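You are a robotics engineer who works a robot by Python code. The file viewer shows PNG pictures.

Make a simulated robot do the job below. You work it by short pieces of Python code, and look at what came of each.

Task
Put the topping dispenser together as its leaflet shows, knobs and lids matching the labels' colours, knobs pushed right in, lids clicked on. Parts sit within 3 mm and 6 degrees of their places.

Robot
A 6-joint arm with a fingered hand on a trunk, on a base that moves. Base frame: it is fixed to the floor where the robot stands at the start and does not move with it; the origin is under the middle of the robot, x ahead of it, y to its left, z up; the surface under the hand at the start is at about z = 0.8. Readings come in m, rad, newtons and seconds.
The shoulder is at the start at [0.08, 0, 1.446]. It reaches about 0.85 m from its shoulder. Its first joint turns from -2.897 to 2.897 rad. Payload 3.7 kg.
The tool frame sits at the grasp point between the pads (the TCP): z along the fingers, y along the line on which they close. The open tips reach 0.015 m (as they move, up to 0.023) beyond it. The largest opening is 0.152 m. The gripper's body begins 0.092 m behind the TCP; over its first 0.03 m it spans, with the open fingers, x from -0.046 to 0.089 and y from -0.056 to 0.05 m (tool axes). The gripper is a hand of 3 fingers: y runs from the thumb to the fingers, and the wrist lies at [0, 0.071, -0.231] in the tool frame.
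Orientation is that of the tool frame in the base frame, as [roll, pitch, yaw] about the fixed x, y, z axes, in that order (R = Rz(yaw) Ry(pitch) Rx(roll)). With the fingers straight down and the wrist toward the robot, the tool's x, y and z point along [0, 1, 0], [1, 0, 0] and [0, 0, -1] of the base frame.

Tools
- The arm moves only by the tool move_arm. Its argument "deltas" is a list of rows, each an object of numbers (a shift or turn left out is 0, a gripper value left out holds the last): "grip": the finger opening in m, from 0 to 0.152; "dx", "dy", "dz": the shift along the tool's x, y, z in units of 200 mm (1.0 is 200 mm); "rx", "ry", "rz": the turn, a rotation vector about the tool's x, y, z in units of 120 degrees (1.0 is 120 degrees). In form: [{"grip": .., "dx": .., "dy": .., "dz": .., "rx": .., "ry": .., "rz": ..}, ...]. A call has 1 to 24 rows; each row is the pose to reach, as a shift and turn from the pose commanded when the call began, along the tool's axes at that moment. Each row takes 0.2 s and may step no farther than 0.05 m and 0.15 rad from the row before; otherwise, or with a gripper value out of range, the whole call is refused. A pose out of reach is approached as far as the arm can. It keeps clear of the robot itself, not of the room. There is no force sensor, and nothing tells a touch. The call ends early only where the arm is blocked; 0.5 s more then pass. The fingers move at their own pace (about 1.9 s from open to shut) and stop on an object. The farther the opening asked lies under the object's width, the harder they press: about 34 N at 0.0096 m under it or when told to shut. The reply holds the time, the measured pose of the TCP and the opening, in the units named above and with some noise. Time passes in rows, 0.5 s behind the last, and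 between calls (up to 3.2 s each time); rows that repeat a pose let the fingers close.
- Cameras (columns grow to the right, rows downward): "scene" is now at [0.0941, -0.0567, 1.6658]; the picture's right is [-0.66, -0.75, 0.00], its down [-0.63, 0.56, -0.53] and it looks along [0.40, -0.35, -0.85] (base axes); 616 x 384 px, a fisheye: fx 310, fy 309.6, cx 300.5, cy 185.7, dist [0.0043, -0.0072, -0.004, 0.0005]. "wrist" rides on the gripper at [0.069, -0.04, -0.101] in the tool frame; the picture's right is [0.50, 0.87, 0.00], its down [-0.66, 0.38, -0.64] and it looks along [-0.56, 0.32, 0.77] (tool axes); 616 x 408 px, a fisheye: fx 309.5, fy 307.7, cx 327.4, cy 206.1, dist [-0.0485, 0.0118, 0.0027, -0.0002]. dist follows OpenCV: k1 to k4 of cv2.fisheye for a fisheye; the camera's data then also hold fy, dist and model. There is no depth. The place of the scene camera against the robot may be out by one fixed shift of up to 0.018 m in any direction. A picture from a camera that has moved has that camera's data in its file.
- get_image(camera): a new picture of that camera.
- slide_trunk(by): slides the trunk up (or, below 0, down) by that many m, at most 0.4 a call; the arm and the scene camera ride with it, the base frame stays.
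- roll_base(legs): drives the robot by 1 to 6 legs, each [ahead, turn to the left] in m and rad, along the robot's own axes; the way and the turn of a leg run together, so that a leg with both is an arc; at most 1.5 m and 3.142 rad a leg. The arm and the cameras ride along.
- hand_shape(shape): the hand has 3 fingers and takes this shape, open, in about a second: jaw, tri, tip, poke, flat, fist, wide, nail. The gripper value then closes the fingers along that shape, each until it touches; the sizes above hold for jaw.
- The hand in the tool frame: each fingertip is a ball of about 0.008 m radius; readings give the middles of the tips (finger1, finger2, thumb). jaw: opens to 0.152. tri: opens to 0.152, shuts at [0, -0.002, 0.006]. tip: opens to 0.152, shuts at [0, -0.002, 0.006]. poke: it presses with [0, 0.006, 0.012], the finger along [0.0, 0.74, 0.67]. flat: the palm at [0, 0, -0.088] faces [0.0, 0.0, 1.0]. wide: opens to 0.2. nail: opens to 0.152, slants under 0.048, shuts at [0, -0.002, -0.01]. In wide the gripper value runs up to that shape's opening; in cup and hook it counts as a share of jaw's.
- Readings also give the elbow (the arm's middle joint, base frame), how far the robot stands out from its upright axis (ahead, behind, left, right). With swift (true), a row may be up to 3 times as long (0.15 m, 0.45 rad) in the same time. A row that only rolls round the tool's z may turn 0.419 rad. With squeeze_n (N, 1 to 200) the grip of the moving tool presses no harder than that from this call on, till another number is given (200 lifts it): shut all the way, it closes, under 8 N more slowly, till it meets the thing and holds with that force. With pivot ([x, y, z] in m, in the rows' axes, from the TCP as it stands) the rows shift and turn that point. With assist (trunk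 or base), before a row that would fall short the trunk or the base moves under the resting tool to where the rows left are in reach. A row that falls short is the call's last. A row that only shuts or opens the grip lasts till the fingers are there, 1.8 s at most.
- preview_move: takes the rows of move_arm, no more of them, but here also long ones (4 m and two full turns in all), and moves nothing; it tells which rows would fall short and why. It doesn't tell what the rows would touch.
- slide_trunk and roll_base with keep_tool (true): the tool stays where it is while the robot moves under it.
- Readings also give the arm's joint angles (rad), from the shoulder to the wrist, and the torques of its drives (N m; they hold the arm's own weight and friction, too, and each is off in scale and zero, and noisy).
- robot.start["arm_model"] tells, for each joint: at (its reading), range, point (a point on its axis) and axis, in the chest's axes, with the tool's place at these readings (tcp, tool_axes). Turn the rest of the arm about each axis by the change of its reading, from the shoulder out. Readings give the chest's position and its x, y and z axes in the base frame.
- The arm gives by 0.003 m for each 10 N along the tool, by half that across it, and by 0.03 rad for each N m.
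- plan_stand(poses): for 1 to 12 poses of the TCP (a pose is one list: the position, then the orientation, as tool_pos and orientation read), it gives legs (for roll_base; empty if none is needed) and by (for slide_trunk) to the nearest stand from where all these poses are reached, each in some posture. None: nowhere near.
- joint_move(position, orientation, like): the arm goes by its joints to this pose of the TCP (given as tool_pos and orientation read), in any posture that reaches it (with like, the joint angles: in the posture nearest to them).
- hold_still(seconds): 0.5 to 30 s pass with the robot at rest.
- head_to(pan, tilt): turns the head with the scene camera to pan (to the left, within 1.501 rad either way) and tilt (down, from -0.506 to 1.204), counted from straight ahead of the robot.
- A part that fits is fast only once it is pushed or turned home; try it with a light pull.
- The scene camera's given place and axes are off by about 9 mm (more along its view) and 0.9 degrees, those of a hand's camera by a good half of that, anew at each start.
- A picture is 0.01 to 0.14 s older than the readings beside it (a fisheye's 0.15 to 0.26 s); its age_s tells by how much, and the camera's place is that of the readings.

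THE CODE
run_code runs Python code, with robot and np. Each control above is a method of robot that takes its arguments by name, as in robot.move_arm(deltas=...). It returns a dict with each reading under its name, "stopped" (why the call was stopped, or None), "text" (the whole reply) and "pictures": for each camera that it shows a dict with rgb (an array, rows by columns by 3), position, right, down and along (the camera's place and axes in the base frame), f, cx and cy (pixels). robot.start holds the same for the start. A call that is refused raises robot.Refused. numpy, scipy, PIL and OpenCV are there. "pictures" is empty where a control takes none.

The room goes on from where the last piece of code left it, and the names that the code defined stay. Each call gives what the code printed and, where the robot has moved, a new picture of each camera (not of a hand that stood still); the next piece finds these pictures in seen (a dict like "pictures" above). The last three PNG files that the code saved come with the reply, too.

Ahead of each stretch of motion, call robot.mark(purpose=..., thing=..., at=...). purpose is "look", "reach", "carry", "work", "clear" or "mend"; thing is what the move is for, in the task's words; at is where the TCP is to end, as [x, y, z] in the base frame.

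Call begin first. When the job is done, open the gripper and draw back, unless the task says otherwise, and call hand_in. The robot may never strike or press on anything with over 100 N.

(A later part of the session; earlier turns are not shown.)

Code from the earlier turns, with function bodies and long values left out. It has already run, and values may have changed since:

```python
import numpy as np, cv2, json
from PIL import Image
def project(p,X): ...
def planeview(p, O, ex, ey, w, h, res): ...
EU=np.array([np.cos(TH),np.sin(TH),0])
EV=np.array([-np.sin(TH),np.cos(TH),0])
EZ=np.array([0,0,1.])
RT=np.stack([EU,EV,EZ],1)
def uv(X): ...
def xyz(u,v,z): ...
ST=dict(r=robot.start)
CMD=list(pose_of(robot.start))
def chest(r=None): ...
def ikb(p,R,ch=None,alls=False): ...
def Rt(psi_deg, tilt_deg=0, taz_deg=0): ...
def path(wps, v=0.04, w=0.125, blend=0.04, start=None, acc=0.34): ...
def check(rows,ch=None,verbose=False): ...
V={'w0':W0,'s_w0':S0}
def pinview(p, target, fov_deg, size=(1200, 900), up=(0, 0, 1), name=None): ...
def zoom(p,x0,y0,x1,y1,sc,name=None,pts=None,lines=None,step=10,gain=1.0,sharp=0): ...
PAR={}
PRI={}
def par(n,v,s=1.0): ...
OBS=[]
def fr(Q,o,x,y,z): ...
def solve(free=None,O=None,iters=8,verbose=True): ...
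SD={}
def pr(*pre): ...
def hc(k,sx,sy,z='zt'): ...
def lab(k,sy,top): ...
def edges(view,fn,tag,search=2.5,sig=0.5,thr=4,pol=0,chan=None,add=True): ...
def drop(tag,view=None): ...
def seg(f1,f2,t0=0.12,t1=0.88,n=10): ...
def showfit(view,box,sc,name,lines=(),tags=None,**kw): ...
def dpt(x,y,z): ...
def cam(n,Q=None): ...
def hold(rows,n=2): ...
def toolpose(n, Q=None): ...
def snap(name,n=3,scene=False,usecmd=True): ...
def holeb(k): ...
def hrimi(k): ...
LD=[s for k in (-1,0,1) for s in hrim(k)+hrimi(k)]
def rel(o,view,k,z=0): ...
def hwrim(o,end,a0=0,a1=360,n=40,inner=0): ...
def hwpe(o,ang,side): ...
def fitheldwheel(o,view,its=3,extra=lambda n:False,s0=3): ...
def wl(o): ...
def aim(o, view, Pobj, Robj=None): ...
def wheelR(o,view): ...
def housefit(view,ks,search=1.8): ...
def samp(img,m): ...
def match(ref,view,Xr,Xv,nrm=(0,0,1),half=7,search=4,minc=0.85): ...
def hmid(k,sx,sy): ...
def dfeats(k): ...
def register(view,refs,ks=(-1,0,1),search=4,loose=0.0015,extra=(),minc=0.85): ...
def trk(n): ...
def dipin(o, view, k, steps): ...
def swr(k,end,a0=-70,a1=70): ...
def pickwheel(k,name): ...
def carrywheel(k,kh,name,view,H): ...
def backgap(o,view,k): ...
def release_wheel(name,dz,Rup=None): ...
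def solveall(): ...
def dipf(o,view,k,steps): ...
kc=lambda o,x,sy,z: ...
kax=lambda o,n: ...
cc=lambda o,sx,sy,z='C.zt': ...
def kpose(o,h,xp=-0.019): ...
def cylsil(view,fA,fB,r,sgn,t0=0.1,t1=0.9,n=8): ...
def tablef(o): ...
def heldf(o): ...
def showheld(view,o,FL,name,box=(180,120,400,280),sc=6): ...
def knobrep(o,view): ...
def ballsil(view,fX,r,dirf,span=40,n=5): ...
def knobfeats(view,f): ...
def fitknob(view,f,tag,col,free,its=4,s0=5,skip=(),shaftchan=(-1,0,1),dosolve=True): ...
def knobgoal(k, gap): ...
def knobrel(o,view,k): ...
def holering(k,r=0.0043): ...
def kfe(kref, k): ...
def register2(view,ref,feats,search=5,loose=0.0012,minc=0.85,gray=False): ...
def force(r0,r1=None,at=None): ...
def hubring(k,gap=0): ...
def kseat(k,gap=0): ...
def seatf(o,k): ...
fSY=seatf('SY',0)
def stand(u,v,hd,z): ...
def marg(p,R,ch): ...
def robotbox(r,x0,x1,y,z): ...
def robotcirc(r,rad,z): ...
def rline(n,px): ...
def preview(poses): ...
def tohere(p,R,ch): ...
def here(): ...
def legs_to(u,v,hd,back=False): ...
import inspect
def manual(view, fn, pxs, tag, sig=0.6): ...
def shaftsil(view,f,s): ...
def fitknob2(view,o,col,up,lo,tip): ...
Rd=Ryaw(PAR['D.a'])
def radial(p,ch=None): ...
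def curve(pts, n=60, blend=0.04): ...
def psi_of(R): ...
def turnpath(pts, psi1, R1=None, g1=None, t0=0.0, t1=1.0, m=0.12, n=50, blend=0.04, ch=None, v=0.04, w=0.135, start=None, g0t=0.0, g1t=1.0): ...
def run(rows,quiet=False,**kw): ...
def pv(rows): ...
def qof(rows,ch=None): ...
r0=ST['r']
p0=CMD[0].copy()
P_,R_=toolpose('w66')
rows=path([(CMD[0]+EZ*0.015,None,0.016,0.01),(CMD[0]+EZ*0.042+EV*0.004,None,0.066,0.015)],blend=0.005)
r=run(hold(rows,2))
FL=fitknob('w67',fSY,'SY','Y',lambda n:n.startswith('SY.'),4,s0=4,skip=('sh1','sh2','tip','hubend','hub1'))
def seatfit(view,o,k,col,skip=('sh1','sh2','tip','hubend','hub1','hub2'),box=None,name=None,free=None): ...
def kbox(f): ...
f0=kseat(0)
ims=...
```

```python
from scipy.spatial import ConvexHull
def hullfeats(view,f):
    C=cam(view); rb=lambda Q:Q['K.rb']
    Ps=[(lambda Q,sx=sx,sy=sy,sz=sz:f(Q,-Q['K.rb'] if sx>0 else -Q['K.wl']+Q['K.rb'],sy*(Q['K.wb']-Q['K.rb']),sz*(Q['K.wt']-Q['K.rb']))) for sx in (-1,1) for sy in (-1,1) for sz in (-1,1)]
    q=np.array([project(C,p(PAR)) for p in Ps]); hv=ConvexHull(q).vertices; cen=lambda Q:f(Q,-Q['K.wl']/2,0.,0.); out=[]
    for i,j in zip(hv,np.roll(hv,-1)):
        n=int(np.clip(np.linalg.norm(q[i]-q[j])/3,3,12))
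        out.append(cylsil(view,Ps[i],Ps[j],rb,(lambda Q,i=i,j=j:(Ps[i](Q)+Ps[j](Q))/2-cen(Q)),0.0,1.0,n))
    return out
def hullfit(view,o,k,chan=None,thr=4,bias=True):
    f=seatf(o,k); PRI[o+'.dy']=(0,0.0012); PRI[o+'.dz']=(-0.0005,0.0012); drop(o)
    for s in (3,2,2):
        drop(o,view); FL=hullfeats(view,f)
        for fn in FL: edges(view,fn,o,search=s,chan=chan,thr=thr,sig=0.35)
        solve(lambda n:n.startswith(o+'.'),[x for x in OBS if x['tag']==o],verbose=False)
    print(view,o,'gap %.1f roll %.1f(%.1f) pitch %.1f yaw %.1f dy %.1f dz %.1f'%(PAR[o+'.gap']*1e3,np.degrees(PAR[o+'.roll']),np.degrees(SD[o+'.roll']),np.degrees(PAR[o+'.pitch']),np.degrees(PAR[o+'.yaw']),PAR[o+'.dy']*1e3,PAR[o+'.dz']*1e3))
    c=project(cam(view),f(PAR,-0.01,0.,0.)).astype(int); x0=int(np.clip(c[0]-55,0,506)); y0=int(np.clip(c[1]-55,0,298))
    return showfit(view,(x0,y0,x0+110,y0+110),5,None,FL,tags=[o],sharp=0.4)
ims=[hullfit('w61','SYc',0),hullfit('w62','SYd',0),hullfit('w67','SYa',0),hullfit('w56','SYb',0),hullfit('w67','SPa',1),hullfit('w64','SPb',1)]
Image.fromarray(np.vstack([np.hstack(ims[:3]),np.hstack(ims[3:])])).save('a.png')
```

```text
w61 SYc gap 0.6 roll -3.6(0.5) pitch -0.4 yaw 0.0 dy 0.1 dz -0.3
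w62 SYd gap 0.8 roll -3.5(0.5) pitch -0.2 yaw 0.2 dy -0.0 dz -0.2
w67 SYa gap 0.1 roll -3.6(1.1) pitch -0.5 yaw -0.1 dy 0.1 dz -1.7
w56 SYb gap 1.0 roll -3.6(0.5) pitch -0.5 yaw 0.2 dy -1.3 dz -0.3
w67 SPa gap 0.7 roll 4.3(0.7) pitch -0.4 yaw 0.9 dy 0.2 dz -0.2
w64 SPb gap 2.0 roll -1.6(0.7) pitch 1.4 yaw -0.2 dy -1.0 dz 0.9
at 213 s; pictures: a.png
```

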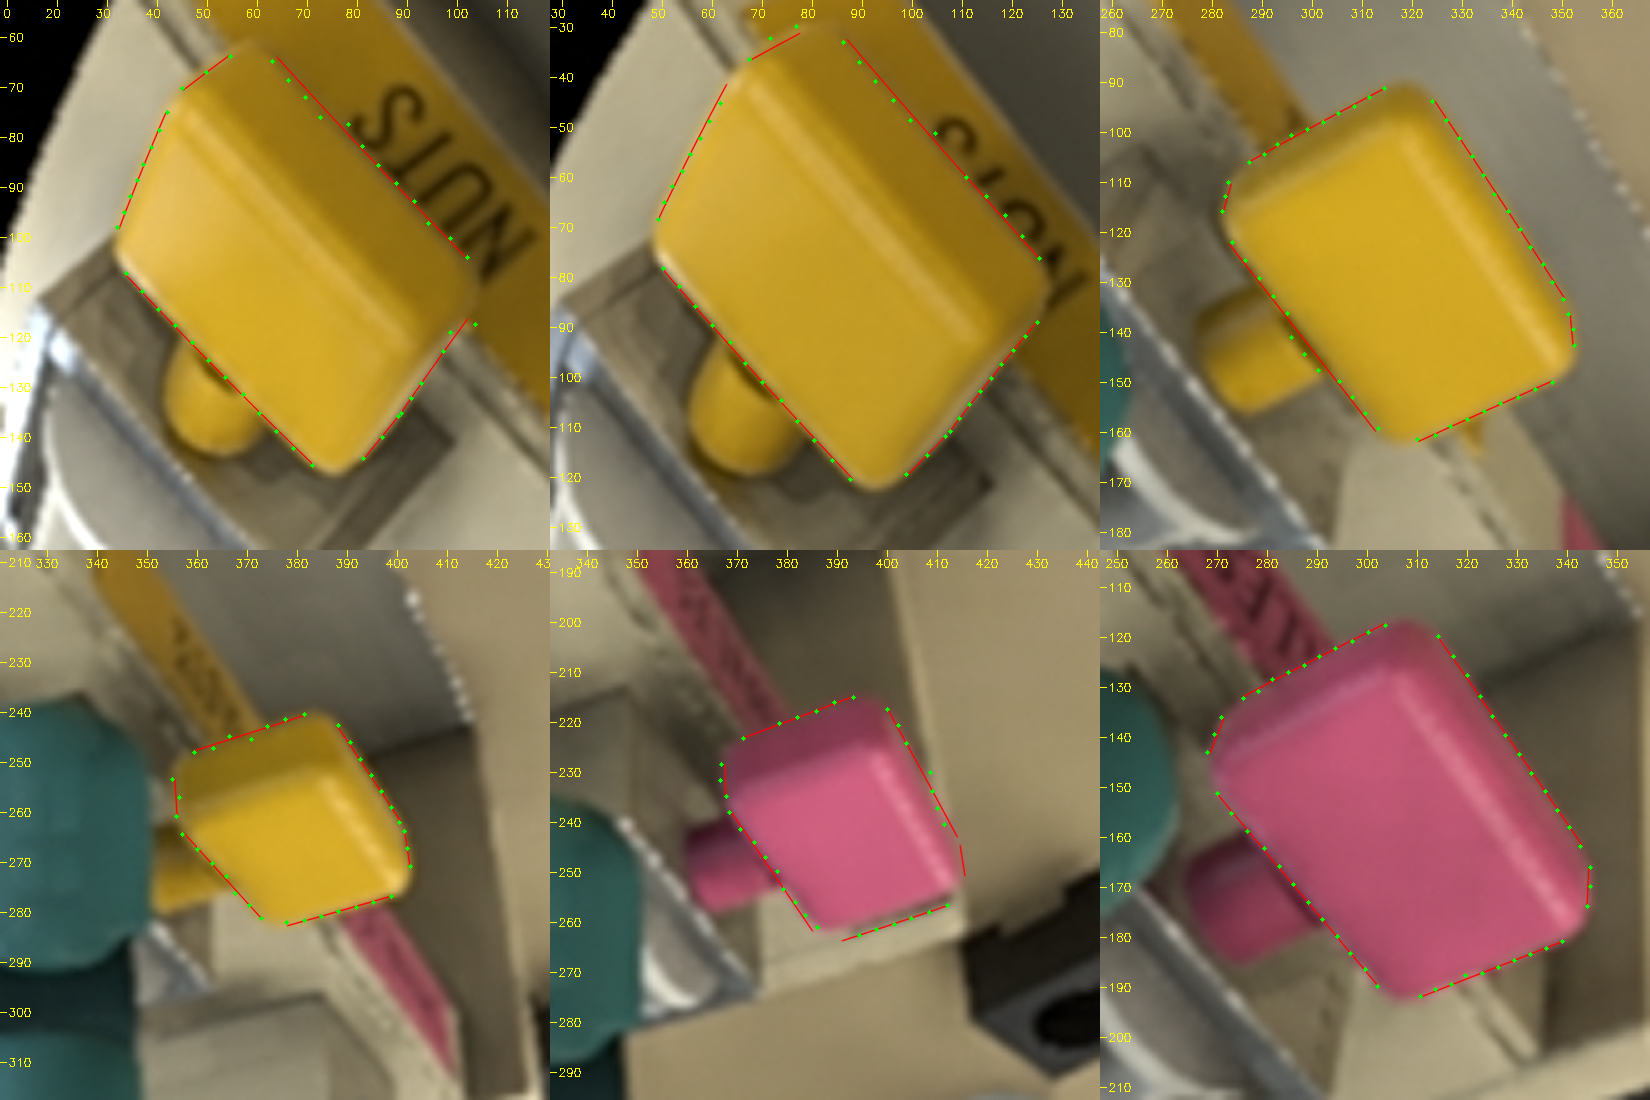

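```python
def cbox(o):
    out=[]
    for z in ('C.zt','zT'):
        out.append(np.array([cc(o,sx,sy,z)(PAR) for sx,sy in ((-1,-1),(-1,1),(1,1),(1,-1),(-1,-1))]))
    return out
def crop(view,X,half,sc,lines=None,gain=1.8,**kw):
    C=cam(view); c=np.round(project(C,X)).astype(int); H=C['rgb'].shape[0]; x0=int(np.clip(c[0]-half,0,616-2*half)); y0=int(np.clip(c[1]-half,0,H-2*half))
    im=zoom(C,x0,y0,x0+2*half,y0+2*half,sc,None,lines=lines,gain=gain,sharp=0.5,**kw); cv2.putText(im,view,(im.shape[1]-60,im.shape[0]-8),0,0.6,(255,255,255),1); return im
def best_views(X,n=8,minang=0):
    out=[]
    for v_ in V:
        if v_[0]!='w': continue
        C=cam(v_); q=project(C,X); d=X-C['position']
        if 25<q[0]<590 and 25<q[1]<383 and d@C['along']>0 and np.hypot(q[0]-327,q[1]-206)<300:
            dd=d@RT; out.append((round(float(np.linalg.norm(d)),3),v_,q.round().tolist(),round(np.degrees(np.arctan2(-dd[1],-dd[0]))),round(np.degrees(np.arcsin(-dd[2]/np.linalg.norm(d))))))
    return sorted(out)[:n]
for o in ('CA','CB','CC'): print(o,best_views(fr(PAR,o,0,0,0.817),12))
```

```text
CA [(0.262, 'w5', [110.0, 295.0], 172, 25), (0.262, 'w6', [111.0, 295.0], 172, 25), (0.262, 'w7', [110.0, 295.0], 172, 25), (0.262, 'w8', [110.0, 295.0], 172, 25), (0.282, 'w4', [122.0, 256.0], 173, 32), (0.282, 'w9', [117.0, 254.0], 172, 32), (0.336, 'w16', [417.0, 139.0], -113, 42), (0.339, 'w63', [335.0, 236.0], -122, 41), (0.346, 'w15', [410.0, 136.0], -112, 45), (0.35, 'w13', [404.0, 139.0], -112, 46), (0.353, 'w11', [402.0, 136.0], -112, 46), (0.354, 'w12', [402.0, 138.0], -112, 46)]
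CB [(0.21, 'w5', [246.0, 271.0], -159, 32), (0.21, 'w6', [246.0, 271.0], -159, 32), (0.21, 'w7', [246.0, 270.0], -159, 32), (0.21, 'w8', [246.0, 270.0], -159, 32), (0.234, 'w9', [242.0, 225.0], -159, 40), (0.236, 'w4', [247.0, 227.0], -158, 40), (0.391, 'w63', [421.0, 264.0], -102, 35), (0.398, 'w16', [501.0, 130.0], -95, 35), (0.4, 'w62', [390.0, 273.0], -109, 34), (0.403, 'w0', [271.0, 306.0], 125, 30), (0.405, 'w61', [376.0, 271.0], -112, 32), (0.407, 'w15', [492.0, 127.0], -94, 37)]
CC [(0.309, 'w24', [113.0, 134.0], 160, 51), (0.321, 'w23', [123.0, 103.0], 161, 51), (0.321, 'w55', [94.0, 72.0], 163, 44), (0.324, 'w22', [126.0, 112.0], 162, 52), (0.333, 'w25', [122.0, 119.0], 161, 55), (0.349, 'w54', [79.0, 96.0], 165, 39), (0.351, 'w56', [118.0, 62.0], 164, 48), (0.36, 'w53', [74.0, 105.0], 166, 38), (0.374, 'w52', [80.0, 105.0], 166, 37), (0.454, 'w60', [351.0, 251.0], 154, 20), (0.47, 'w27', [485.0, 375.0], 159, 12), (0.47, 'w28', [485.0, 375.0], 159, 12)]
at 213 s; pictures: none, as the robot has not moved
```

```python
ims=[crop('w5',fr(PAR,'CA',0,0,0.817),65,5),crop('w5',fr(PAR,'CB',0,0,0.817),65,5),crop('w61',fr(PAR,'CB',0,0,0.817),32,10)[:640,:640],crop('w55',fr(PAR,'CC',0,0,0.817),46,7)[:640,:640]]
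ims=[cv2.resize(i,(650,650)) for i in ims]
Image.fromarray(np.vstack([np.hstack(ims[:2]),np.hstack(ims[2:])])).save('a.png')
print(best_views(xyz(0.9,-0.1,0.95),12))
```

```text
[(0.398, 'w16', [365.0, 326.0], -138, 14), (0.399, 'w15', [361.0, 323.0], -138, 16), (0.4, 'w11', [365.0, 324.0], -138, 18), (0.4, 'w13', [367.0, 327.0], -138, 17), (0.402, 'w12', [365.0, 325.0], -138, 18), (0.402, 'w14', [364.0, 324.0], -138, 18), (0.405, 'w17', [363.0, 314.0], -138, 19), (0.407, 'w10', [363.0, 315.0], -138, 19), (0.419, 'w63', [212.0, 368.0], -143, 12), (0.429, 'w64', [217.0, 343.0], -143, 17), (0.454, 'w62', [193.0, 366.0], -146, 11), (0.47, 'w61', [187.0, 362.0], -147, 10)]
at 213 s; pictures: a.png
```

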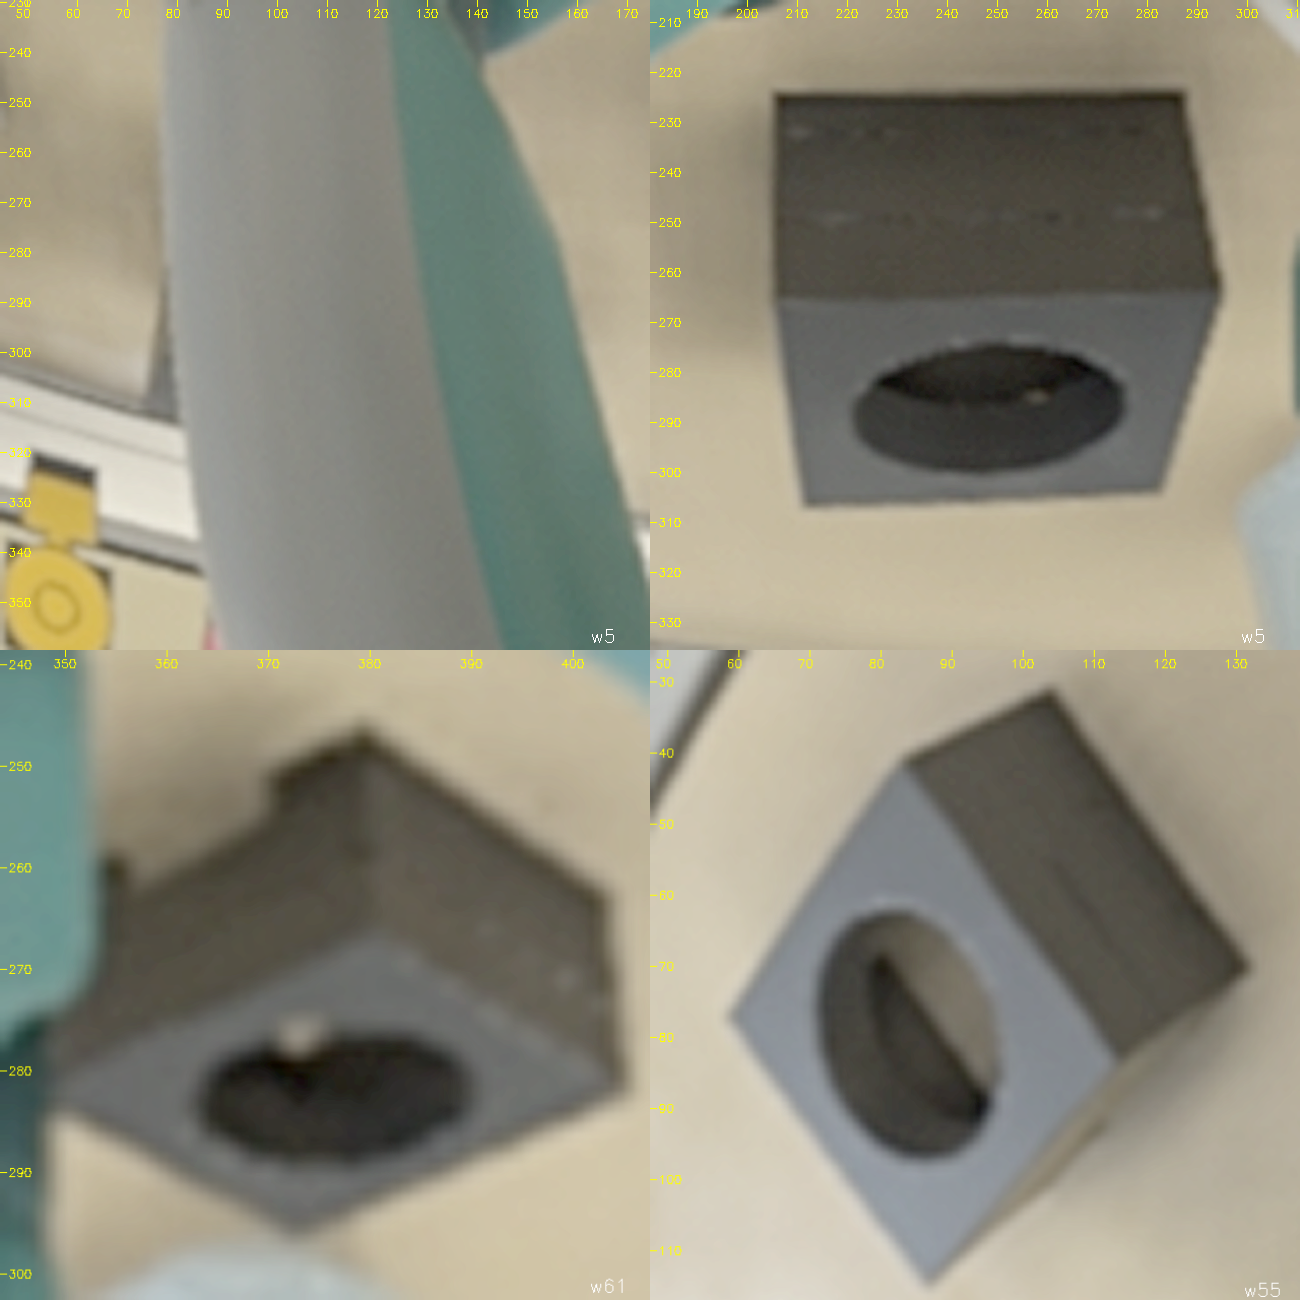

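```python
print(type(LD)); 
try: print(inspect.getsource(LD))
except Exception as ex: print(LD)
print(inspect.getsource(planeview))
print([k for k in PAR if k.lower().startswith(('l','r','b'))])
print([(v_,uv(cam(v_)['position']).round(2).tolist()) for v_ in V if v_[0]=='w'][:70])
```

```text
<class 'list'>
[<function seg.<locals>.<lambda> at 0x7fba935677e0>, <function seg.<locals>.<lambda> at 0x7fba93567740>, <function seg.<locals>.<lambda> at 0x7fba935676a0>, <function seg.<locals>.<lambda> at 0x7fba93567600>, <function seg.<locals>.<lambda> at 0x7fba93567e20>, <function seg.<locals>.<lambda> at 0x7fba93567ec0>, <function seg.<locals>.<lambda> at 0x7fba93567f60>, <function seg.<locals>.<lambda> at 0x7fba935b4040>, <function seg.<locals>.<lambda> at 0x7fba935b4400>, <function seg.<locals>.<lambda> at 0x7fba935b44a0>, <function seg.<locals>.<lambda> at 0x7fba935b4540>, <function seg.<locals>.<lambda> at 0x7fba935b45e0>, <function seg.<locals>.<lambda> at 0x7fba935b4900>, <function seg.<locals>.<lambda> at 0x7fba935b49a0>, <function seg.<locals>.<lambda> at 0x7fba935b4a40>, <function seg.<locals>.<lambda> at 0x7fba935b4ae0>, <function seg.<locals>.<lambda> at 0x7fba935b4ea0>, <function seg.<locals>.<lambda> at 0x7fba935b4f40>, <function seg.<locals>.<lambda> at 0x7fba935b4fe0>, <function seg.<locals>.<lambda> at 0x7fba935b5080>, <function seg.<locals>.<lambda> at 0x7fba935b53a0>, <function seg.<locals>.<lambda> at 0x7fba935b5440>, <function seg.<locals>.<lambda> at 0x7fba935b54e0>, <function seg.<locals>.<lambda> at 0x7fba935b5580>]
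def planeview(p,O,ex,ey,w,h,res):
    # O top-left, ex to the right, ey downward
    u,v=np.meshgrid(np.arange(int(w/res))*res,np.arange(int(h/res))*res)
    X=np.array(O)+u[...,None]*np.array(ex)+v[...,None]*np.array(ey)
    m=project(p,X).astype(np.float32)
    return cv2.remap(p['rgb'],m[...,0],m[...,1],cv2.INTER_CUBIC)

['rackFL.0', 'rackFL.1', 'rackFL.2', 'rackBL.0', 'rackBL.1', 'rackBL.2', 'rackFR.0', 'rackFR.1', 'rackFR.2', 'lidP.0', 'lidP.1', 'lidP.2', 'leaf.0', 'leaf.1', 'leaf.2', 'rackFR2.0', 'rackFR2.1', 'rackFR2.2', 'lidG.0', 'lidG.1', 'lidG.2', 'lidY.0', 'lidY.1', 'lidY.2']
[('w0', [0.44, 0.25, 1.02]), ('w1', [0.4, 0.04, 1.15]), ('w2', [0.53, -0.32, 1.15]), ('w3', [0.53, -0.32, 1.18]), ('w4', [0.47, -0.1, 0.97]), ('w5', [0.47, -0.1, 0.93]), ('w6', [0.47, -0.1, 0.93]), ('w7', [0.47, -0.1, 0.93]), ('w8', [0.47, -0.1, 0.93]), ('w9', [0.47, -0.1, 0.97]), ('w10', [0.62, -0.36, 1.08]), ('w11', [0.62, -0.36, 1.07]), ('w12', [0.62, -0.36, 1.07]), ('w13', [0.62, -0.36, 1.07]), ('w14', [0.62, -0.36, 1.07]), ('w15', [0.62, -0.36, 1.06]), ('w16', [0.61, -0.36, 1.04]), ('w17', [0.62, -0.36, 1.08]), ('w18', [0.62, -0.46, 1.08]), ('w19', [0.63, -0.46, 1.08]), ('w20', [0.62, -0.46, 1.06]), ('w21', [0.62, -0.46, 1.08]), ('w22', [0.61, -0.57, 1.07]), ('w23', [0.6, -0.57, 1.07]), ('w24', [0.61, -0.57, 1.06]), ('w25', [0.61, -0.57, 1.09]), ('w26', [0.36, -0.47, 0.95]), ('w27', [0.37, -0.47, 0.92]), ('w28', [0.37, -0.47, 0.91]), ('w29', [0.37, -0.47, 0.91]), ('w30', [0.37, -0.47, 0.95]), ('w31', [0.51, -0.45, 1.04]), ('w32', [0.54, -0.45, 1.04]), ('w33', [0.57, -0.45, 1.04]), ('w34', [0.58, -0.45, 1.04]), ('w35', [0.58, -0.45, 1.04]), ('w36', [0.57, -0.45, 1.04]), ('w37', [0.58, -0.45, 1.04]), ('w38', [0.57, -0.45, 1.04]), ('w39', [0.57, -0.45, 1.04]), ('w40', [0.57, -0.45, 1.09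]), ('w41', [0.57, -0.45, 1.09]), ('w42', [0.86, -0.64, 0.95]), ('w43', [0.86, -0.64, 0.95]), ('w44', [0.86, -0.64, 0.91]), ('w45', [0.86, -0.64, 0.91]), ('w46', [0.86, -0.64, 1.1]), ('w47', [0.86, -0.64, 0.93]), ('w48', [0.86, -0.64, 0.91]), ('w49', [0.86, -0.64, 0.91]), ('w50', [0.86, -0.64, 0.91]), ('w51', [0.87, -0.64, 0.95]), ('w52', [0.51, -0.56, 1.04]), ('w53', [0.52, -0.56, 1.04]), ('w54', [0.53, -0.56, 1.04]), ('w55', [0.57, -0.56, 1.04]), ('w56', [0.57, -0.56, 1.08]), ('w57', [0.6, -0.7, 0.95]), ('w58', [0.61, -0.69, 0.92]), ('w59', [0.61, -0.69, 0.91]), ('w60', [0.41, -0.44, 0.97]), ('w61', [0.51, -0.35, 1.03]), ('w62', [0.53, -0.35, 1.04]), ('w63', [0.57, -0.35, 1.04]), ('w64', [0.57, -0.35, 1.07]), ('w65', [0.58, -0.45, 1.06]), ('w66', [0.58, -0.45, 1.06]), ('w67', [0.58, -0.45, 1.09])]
at 213 s; pictures: none, as the robot has not moved
```

```python
print([PAR[f'leaf.{i}'] for i in range(3)])
pinview(cam('w5'),xyz(0.88,-0.12,0.93),62,(1400,900),name='a.png')
pinview(cam('w16'),xyz(0.88,-0.10,0.93),60,(1400,1000),name='b.png')
pinview(cam('w64'),xyz(0.88,-0.10,0.93),60,(1400,1000),name='c.png');
```

```text
[np.float64(0.844391475685283), np.float64(0.10527247372422315), np.float64(0.8064814836309733)]
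at 213 s; pictures: a.png, b.png, c.png
```

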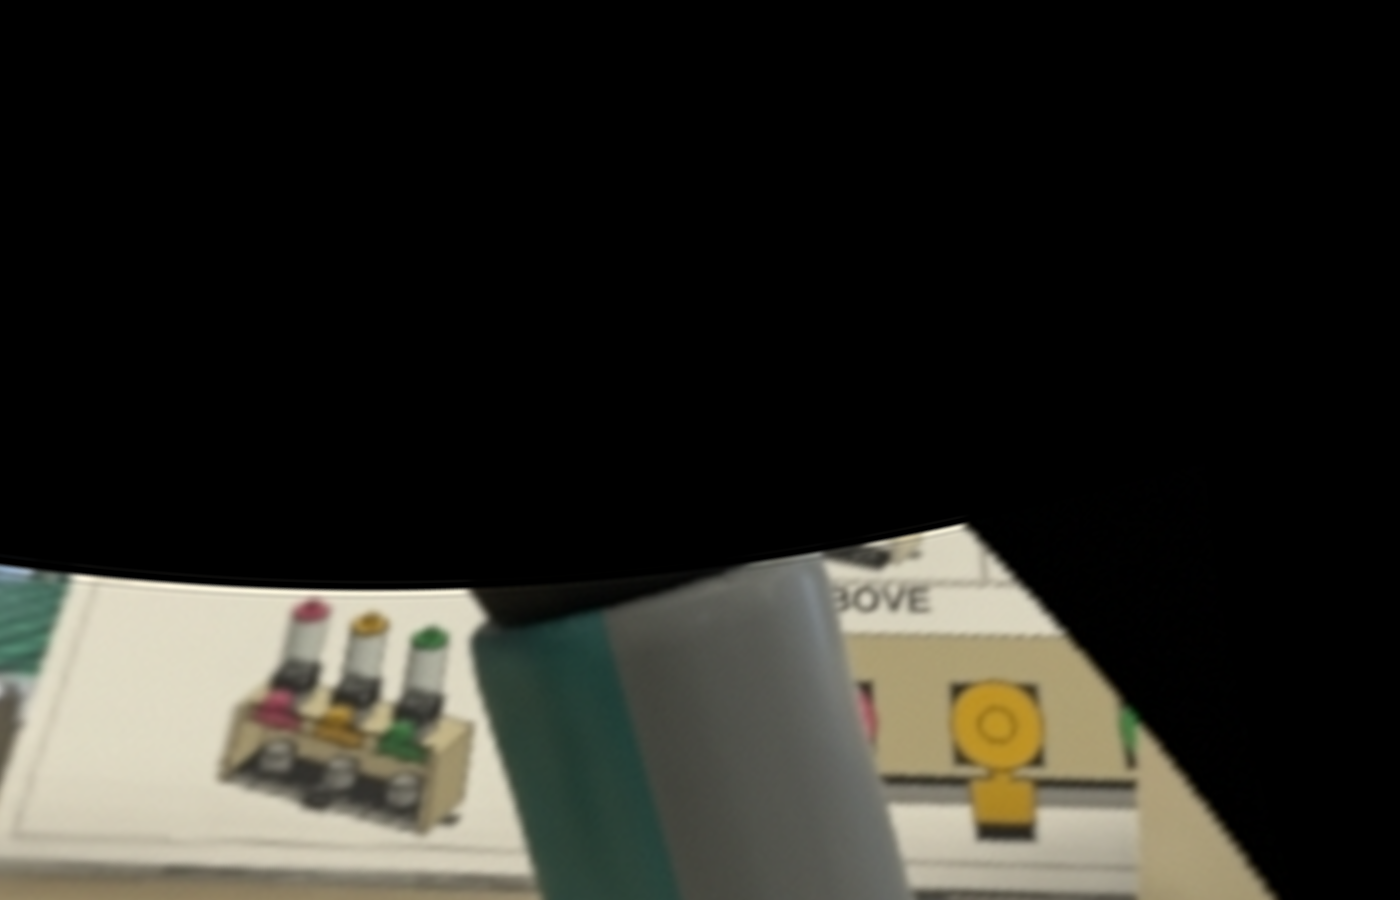

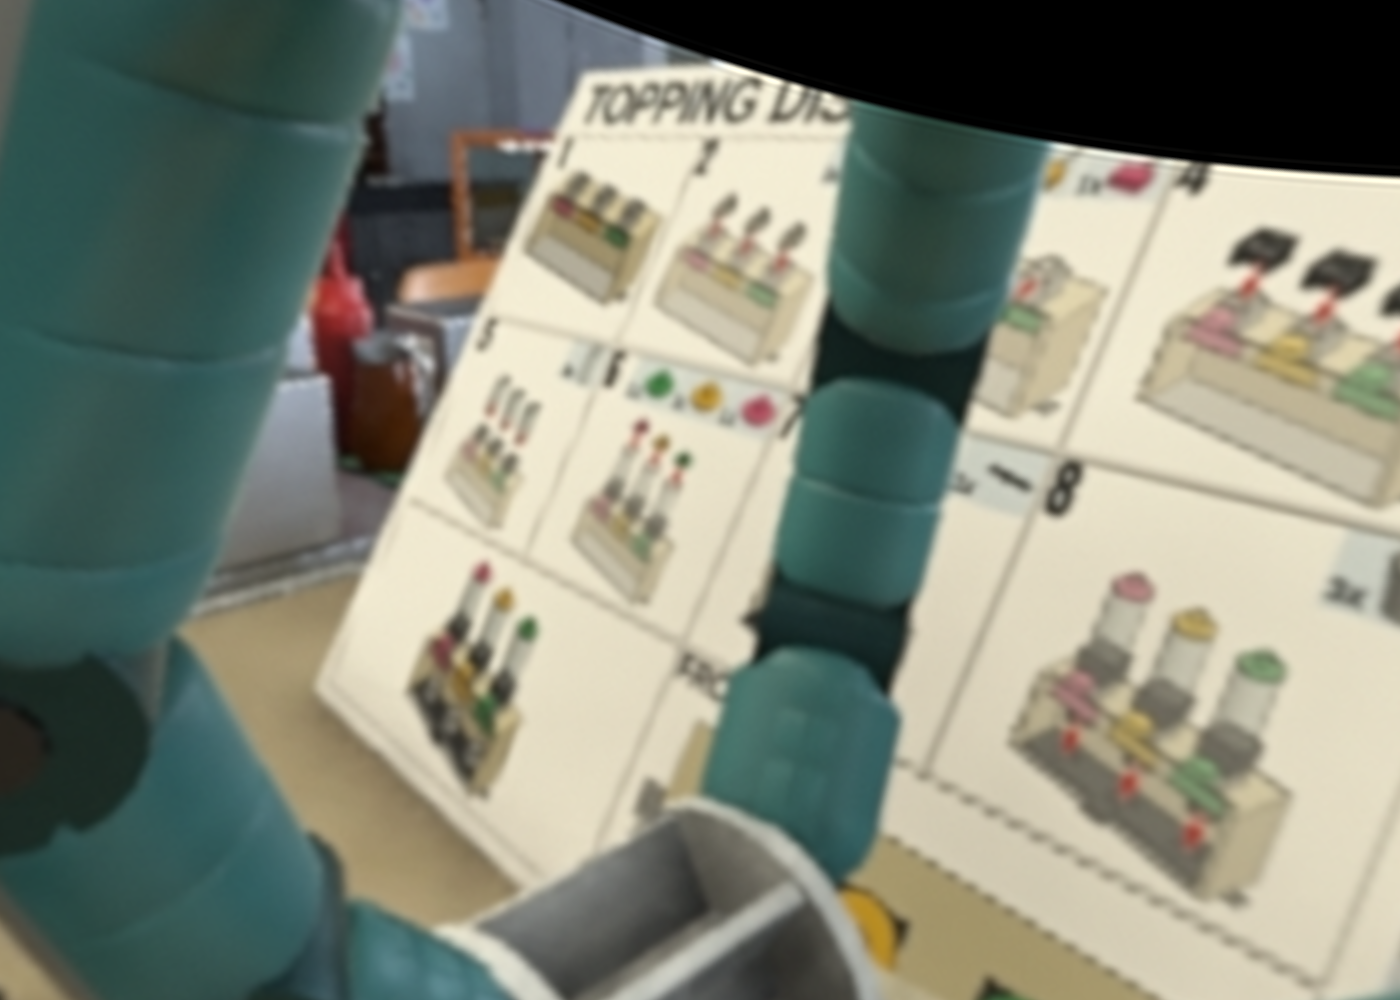

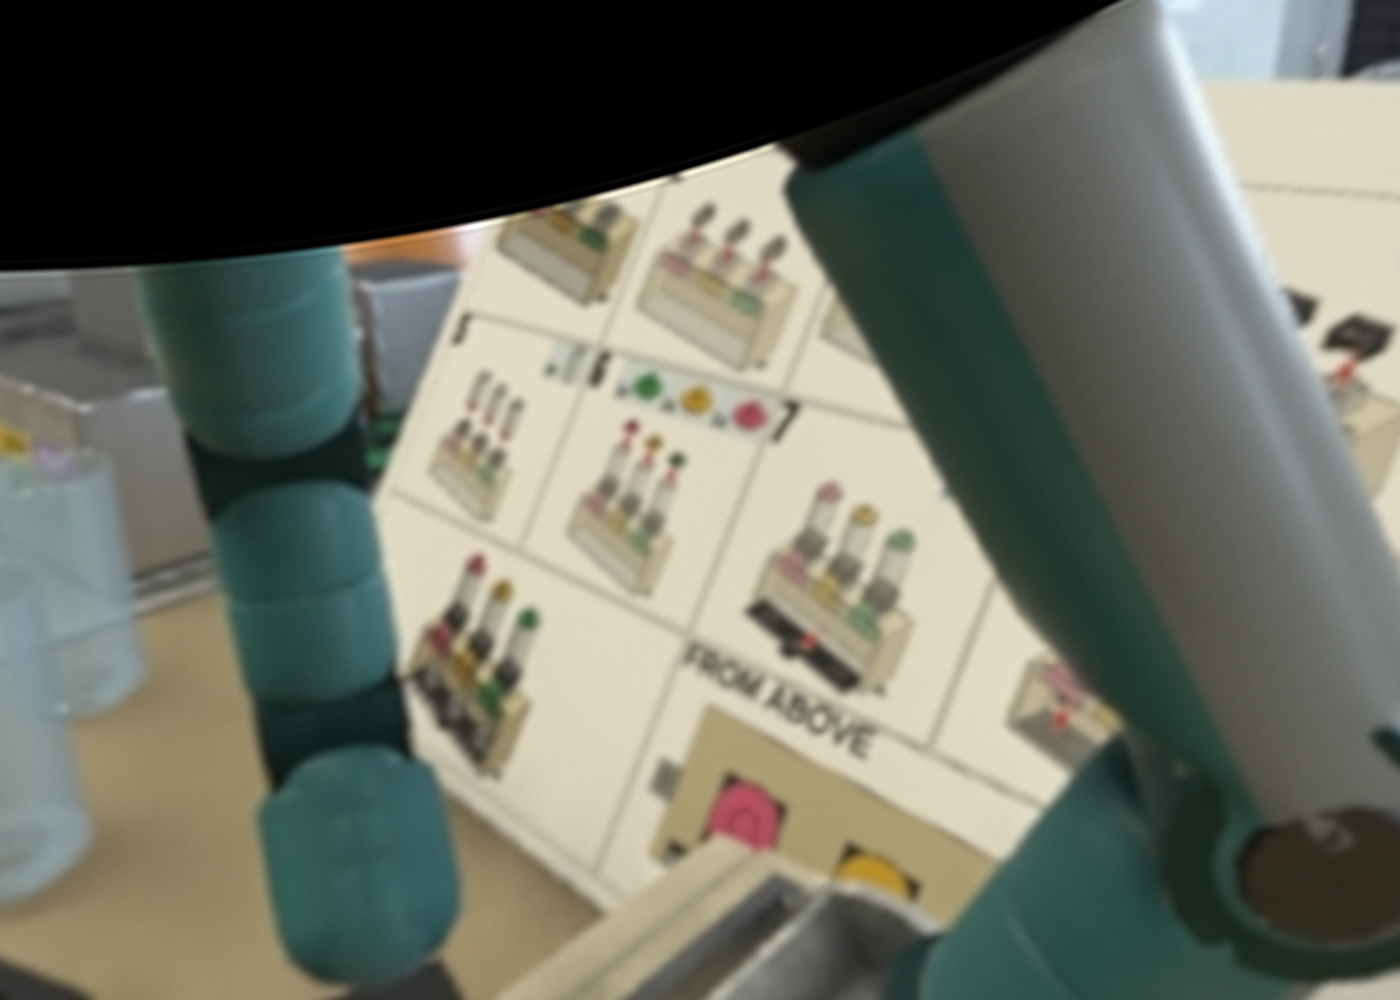

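```python
c_,A_=chest()
def mq(p,R,ch):
    so=[s for s in ikb(p,R,ch,True) if s[0][5]<0]
    if not so: return -9
    q,m=max(so,key=lambda s:s[1]); return round(float(min(m,q[3]-0.15,(q[1]+0.36) if abs(q[0])<0.9 else 9)),2)
for o in ('CA','CB','CC'):
    a0=np.degrees(PAR[o+'.a']); print(o,'radial',round(radial(fr(PAR,o,0,0,0.82))))
    for dz in (0,-0.06,-0.12):
        print('  dz',dz,[(round(a0+30*k_),mq(fr(PAR,o,0,0,0.828),Rt(a0+30*k_),(c_+[0,0,dz],A_))) for k_ in range(0,8)])
for k_ in (1,0,-1):
    for dz in (0,-0.06):
        print('housing',k_,dz,[(ps,mq(dpt(0,k_*0.105,1.0),Rt(ps),(c_+[0,0,dz],A_))) for ps in (60,90,120,150,180)])
```

```text
CA radial 35
  dz 0 [(69, -9), (99, -9), (129, -9), (159, 0.31), (189, 0.59), (219, 0.01), (249, 0.54), (279, 0.05)]
  dz -0.06 [(69, -9), (99, -9), (129, 0.5), (159, 0.8), (189, 0.53), (219, -0.03), (249, 0.72), (279, 0.73)]
  dz -0.12 [(69, 0.12), (99, 0.14), (129, 0.35), (159, 0.61), (189, 0.43), (219, -0.04), (249, 0.59), (279, 0.54)]
CB radial 49
  dz 0 [(16, -9), (46, -9), (76, -9), (106, -9), (136, -9), (166, -9), (196, 0.39), (226, 0.01)]
  dz -0.06 [(16, -9), (46, -9), (76, -9), (106, -9), (136, -9), (166, 0.61), (196, 0.73), (226, -0.03)]
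  dz -0.12 [(16, -9), (46, -9), (76, -9), (106, 0.21), (136, 0.33), (166, 0.57), (196, 0.6), (226, -0.05)]
CC radial -26
  dz 0 [(-2, -9), (28, -9), (58, -9), (88, -9), (118, -9), (148, -9), (178, -9), (208, -9)]
  dz -0.06 [(-2, -9), (28, -9), (58, -9), (88, -9), (118, 0.52), (148, 0.03), (178, 0.56), (208, 0.27)]
  dz -0.12 [(-2, -9), (28, -9), (58, -9), (88, 0.61), (118, 0.67), (148, -0.0), (178, 0.43), (208, 0.73)]
housing 1 0 [(60, -0.41), (90, -0.17), (120, 0.11), (150, 0.39), (180, 0.22)]
housing 1 -0.06 [(60, -0.56), (90, -0.31), (120, -0.04), (150, 0.21), (180, 0.16)]
housing 0 0 [(60, -0.32), (90, -0.04), (120, 0.24), (150, 0.41), (180, -0.09)]
housing 0 -0.06 [(60, -0.46), (90, -0.19), (120, 0.07), (150, 0.29), (180, -0.1)]
housing -1 0 [(60, -0.16), (90, 0.13), (120, 0.41), (150, 0.16), (180, 0.13)]
housing -1 -0.06 [(60, -0.3), (90, -0.03), (120, 0.21), (150, 0.11), (180, 0.08)]
at 213 s; pictures: none, as the robot has not moved
```

```python
CH=PAR['C.zt']-PAR['zT']; par('C.h',CH,0.001)
def cgrasp(o,psi,h=0.0,off=0.006):
    # TCP pose for a collar; the single finger is the one that faces a side squarely
    a0=np.degrees(PAR[o+'.a']); az=min((psi+60,psi-60,psi+180),key=lambda x:abs((x-a0+45)%90-45)); az=az-((az-a0+45)%90-45); psi=psi-((psi-a0+15)%30-15)
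    d=EU*np.cos(np.radians(az))+EV*np.sin(np.radians(az))
    return fr(PAR,o,0,0,PAR['C.zt']-0.005+h)+d*off,Rt(psi)
pg,Rg=cgrasp('CB',195.5,0.045)
robot.mark(purpose='reach',thing='black collar',at=[float(x) for x in cgrasp('CB',195.5)[0]])
rows=turnpath([xyz(0.625,-0.15,1.0),xyz(0.64,-0.05,0.93),pg],psi_of(Rg)%360,Rg,g1=0.078,t1=0.9,m=0.05,blend=0.05,v=0.045)
assert check(rows); pv(rows)
r=run(hold(rows,2)); snap('w68',scene=True)
def tabf(o): return lambda Q,x,y,z:fr(Q,o,x,y,Q['zT']+Q['C.h']+z)
def cfeats(view,f):
    Cp=cam(view)['position']; P=lambda sx,sy,b:(lambda Q:f(Q,sx*Q['C.ha'],sy*Q['C.hb'],-b*Q['C.h'])); F={}
    O=f(PAR,0.,0.,0.); ex=f(PAR,1.,0.,0.)-O; ey=f(PAR,0.,1.,0.)-O; cx,cy=(Cp-O)@ex,(Cp-O)@ey
    vis={'x+':cx>PAR['C.ha']+0.004,'x-':cx<-PAR['C.ha']-0.004,'y+':cy>PAR['C.hb']+0.004,'y-':cy<-PAR['C.hb']-0.004}
    for s,n in ((1,'+'),(-1,'-')):
        F['tx'+n]=seg(P(s,-1,0),P(s,1,0),0.06,0.94,14); F['ty'+n]=seg(P(-1,s,0),P(1,s,0),0.06,0.94,14)
        if vis['x'+n]: F['bx'+n]=seg(P(s,-1,1),P(s,1,1),0.06,0.94,14)
        if vis['y'+n]: F['by'+n+'a']=seg(P(-1,s,1),P(1,s,1),0.03,0.22,4); F['by'+n+'b']=seg(P(-1,s,1),P(1,s,1),0.78,0.97,4)
        for s2,n2 in ((1,'+'),(-1,'-')):
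            if vis['x'+n]!=vis['y'+n2]: F['v'+n+n2]=seg(P(s,s2,0),P(s,s2,1),0.12,0.88,7)
    a=np.radians(np.arange(0,360,12)); F['hole']=lambda Q:f(Q,Q['C.rh']*np.cos(a),Q['C.rh']*np.sin(a),0*a)
    return F
def tealmask(view,dil=3):
    im=cv2.GaussianBlur(V[view]['rgb'].astype(np.float32),(0,0),0.8); m=((im[...,1]-im[...,0])>0.16*im[...,1]+2)&((im[...,2]-im[...,0])>0.04*im[...,1])
    return cv2.dilate(m.astype(np.uint8),np.ones((2*dil+1,2*dil+1),np.uint8))>0
def medges(view,fn,tag,mask,**kw):
    o=edges(view,fn,tag,add=False,**kw)
    if o is None: return None
    px=o['px']; ok=~mask[np.clip(np.round(px[:,1]).astype(int),0,mask.shape[0]-1),np.clip(np.round(px[:,0]).astype(int),0,615)]
    if ok.sum()<2: return None
    f0=o['fn']; o=dict(o,fn=lambda Q:f0(Q)[ok],px=px[ok],n=o['n'][ok]); OBS.append(o); return o
def fitfeats(view,getF,tag,free,ss=(6,3,2,2),skip=(),thr=4,chan=None,mask=None,sig=0.4):
    mask=tealmask(view) if mask is None else mask
    for i,s in enumerate(ss):
        drop(tag,view); F={k:v for k,v in getF(view).items() if k not in skip}
        for k,fn in F.items(): medges(view,fn,tag,mask,search=s,thr=thr,chan=chan,sig=sig)
        solve(free,[o for o in OBS if o['tag']==tag and o['view']==view],verbose=i==len(ss)-1)
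    return list(F.values())
def around(view,X,half,sc,name,lines,tags=None,gain=1.5):
    c=np.round(project(cam(view),X)).astype(int); x0=int(np.clip(c[0]-half,0,616-2*half)); y0=int(np.clip(c[1]-half,0,408-2*half))
    return showfit(view,(x0,y0,x0+2*half,y0+2*half),sc,name,lines,tags=tags,sharp=0.4,gain=gain)
around('w68',fr(PAR,'CB',0,0,0.82),100,5,'a.png',list(cfeats('w68',tabf('CB')).values()));
```

```text
psi 119.5 -> 195.5 max tilt 0.0
rows 14 min margin 0.23 max joint step 0.19 lowest elbow 1.13 end q [-1.17  0.45  0.96 -0.54 -0.9  -2.23]
preview: every row is in reach
fingertips at the last pose, as now bent (base frame): [[0.588, -0.253, 0.868], [0.589, -0.181, 0.868], [0.652, -0.219, 0.868]]
t 216.4 uvz [ 0.6481 -0.0311  0.8737] psi -164.1 zdir [ 0.     0.002 -1.   ] w 0.0776 stopped None
   meas-cmd mm [1.8 0.2 0.5] deg [ 0.12 -0.    0.38] q [-1.171, 0.443, 0.0, 0.962, -0.534, -0.895, -2.243] tq [-0.07, 12.13, -0.39, 4.59, -0.46, 0.28, -0.05] chest z 1.4747
   tips [[0.0407, 0.0226, 0.0062], [-0.041, 0.0237, 0.006], [-0.0004, -0.0469, 0.0067]]
at 216 s; pictures: scene, wrist, a.png
```

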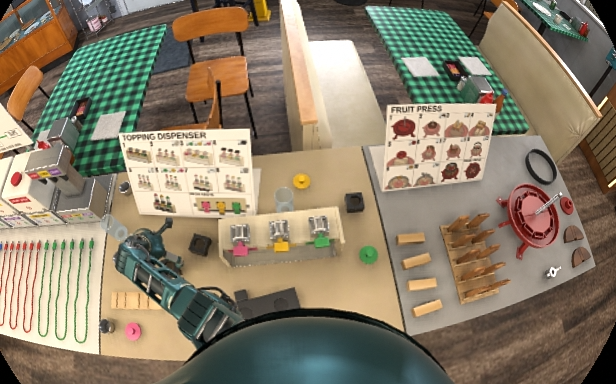

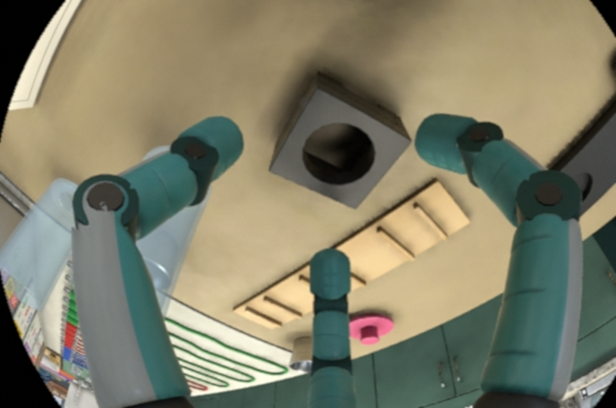

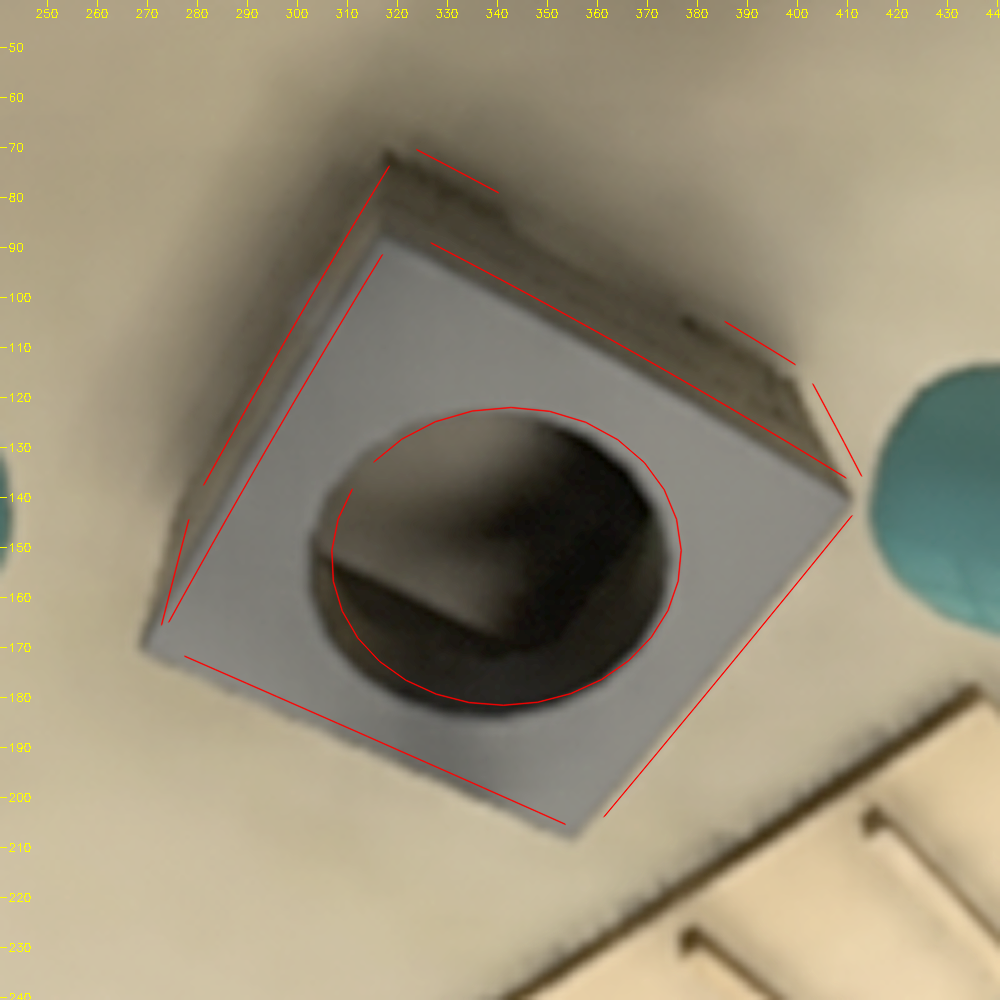

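```python
FL=fitfeats('w68',lambda v_:cfeats(v_,tabf('CB')),'CB2',lambda n:n.startswith('CB.')); pr('CB.')
old={k:PAR[k] for k in ('C.ha','C.hb','C.rh','C.h')}
FL=fitfeats('w68',lambda v_:cfeats(v_,tabf('CB')),'CB2',lambda n:n.startswith('CB.') or n in ('C.ha','C.hb','C.rh'),ss=(2,2)); pr('CB.','C.'); print(old)
around('w68',fr(PAR,'CB',0,0,0.82),90,6,'a.png',FL,['CB2']);
```

```text
rms 1.33 n 116
  off w68 CB2 [-1.4  1.3  0.6  1.6 -1.5 -1.3]
CB.u=640.9(0.1)  CB.v=-31.0(0.0)  CB.a=260.7(2.4)
rms 0.92 n 117
  off w68 CB2 [-0.9  1.1  1.7  1.   1.9 -1. ]
CB.u=640.9(0.1)  CB.v=-30.9(0.1)  CB.a=261.2(2.3)
C.ha=28.0(0.1)  C.hb=27.0(0.1)  C.zt=833.2(1.2)  C.rh=18.8(0.1)  C.h=31.6(0.0)
{'C.ha': np.float64(0.027704396967505738), 'C.hb': np.float64(0.02683350758456779), 'C.rh': np.float64(0.01810347844144023), 'C.h': 0.03158534443711403}
at 216 s; pictures: a.png
```

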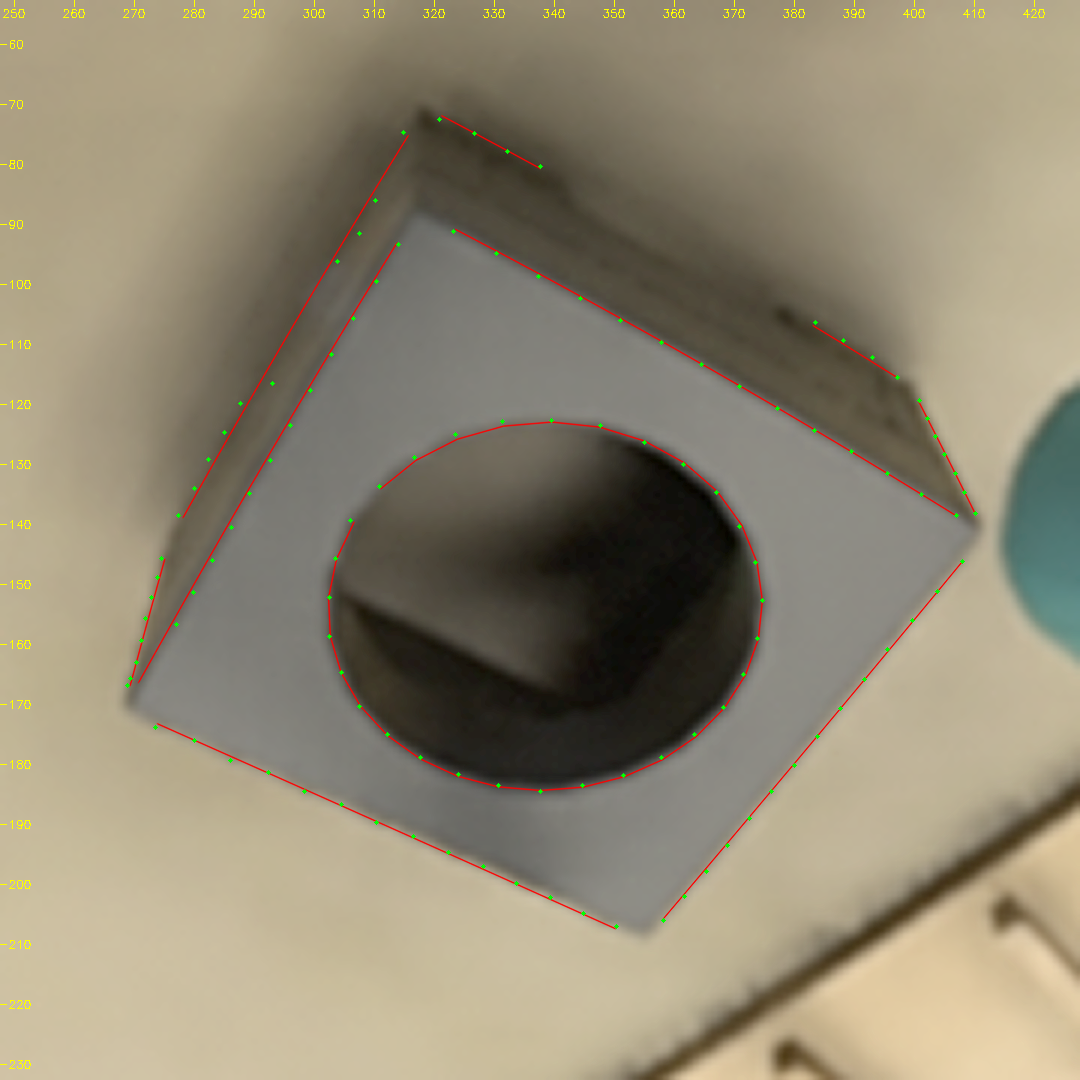

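```python
fC=tabf('CB'); h_=PAR['C.h']
def ln(x0,y0,z0,x1,y1,z1): return np.array([fC(PAR,x0,y0,z0-h_),fC(PAR,x1,y1,z1-h_)])
Ls=[(ln(-.025,.024,0,.025,.024,0),(255,0,0)),(ln(-.025,.024,.0065,.025,.024,.0065),(0,255,0)),(ln(-.025,.0185,.0065,.025,.0185,.0065),(0,255,255)),(ln(-.025,-.024,0,-.025,.024,0),(255,0,255)),(ln(-.012,.024,0,-.012,.024,.0065),(255,255,0)),(ln(.012,.024,0,.012,.024,.0065),(255,255,0)),(ln(-.012,.027,0,-.012,.024,0),(255,255,0)),(ln(.012,-.027,0,.012,-.027,.0065),(255,255,0)),(ln(-.012,-.027,0,-.012,-.027,.0065),(255,255,0))]
im1=zoom(cam('w68'),260,60,420,220,5,None,lines=Ls,gain=2.2); im2=zoom(cam('w68'),260,60,420,220,5,None,gain=2.2)
Image.fromarray(np.hstack([im1,im2])).save('a.png')
for o in ('CA','CB','CC'): print(o,[b for b in best_views(fr(PAR,o,0,0,0.817),70) if (b[3]>0 and b[3]<150) or -90<b[3]<=0])
print([k for k in V if k.startswith('s_')])
```

```text
CA [(0.51, 'w0', [267.0, 341.0], 125, 23), (0.54, 'w48', [584.0, 341.0], -73, 10), (0.54, 'w49', [583.0, 341.0], -73, 10), (0.54, 'w50', [584.0, 341.0], -73, 10), (0.541, 'w44', [581.0, 342.0], -73, 10), (0.541, 'w45', [581.0, 342.0], -73, 10), (0.546, 'w47', [578.0, 331.0], -73, 12), (0.549, 'w51', [575.0, 320.0], -73, 14), (0.551, 'w42', [579.0, 320.0], -73, 14), (0.551, 'w43', [579.0, 320.0], -73, 14), (0.603, 'w46', [540.0, 254.0], -73, 28)]
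CB [(0.175, 'w68', [337.0, 141.0], -40, 62), (0.402, 'w0', [272.0, 305.0], 125, 30), (0.708, 'w46', [564.0, 266.0], -70, 24)]
CC []
['s_w0', 's_w1', 's_w2', 's_w3', 's_w4', 's_w25', 's_w31', 's_w40', 's_w41', 's_w42', 's_w68']
at 216 s; pictures: a.png
```

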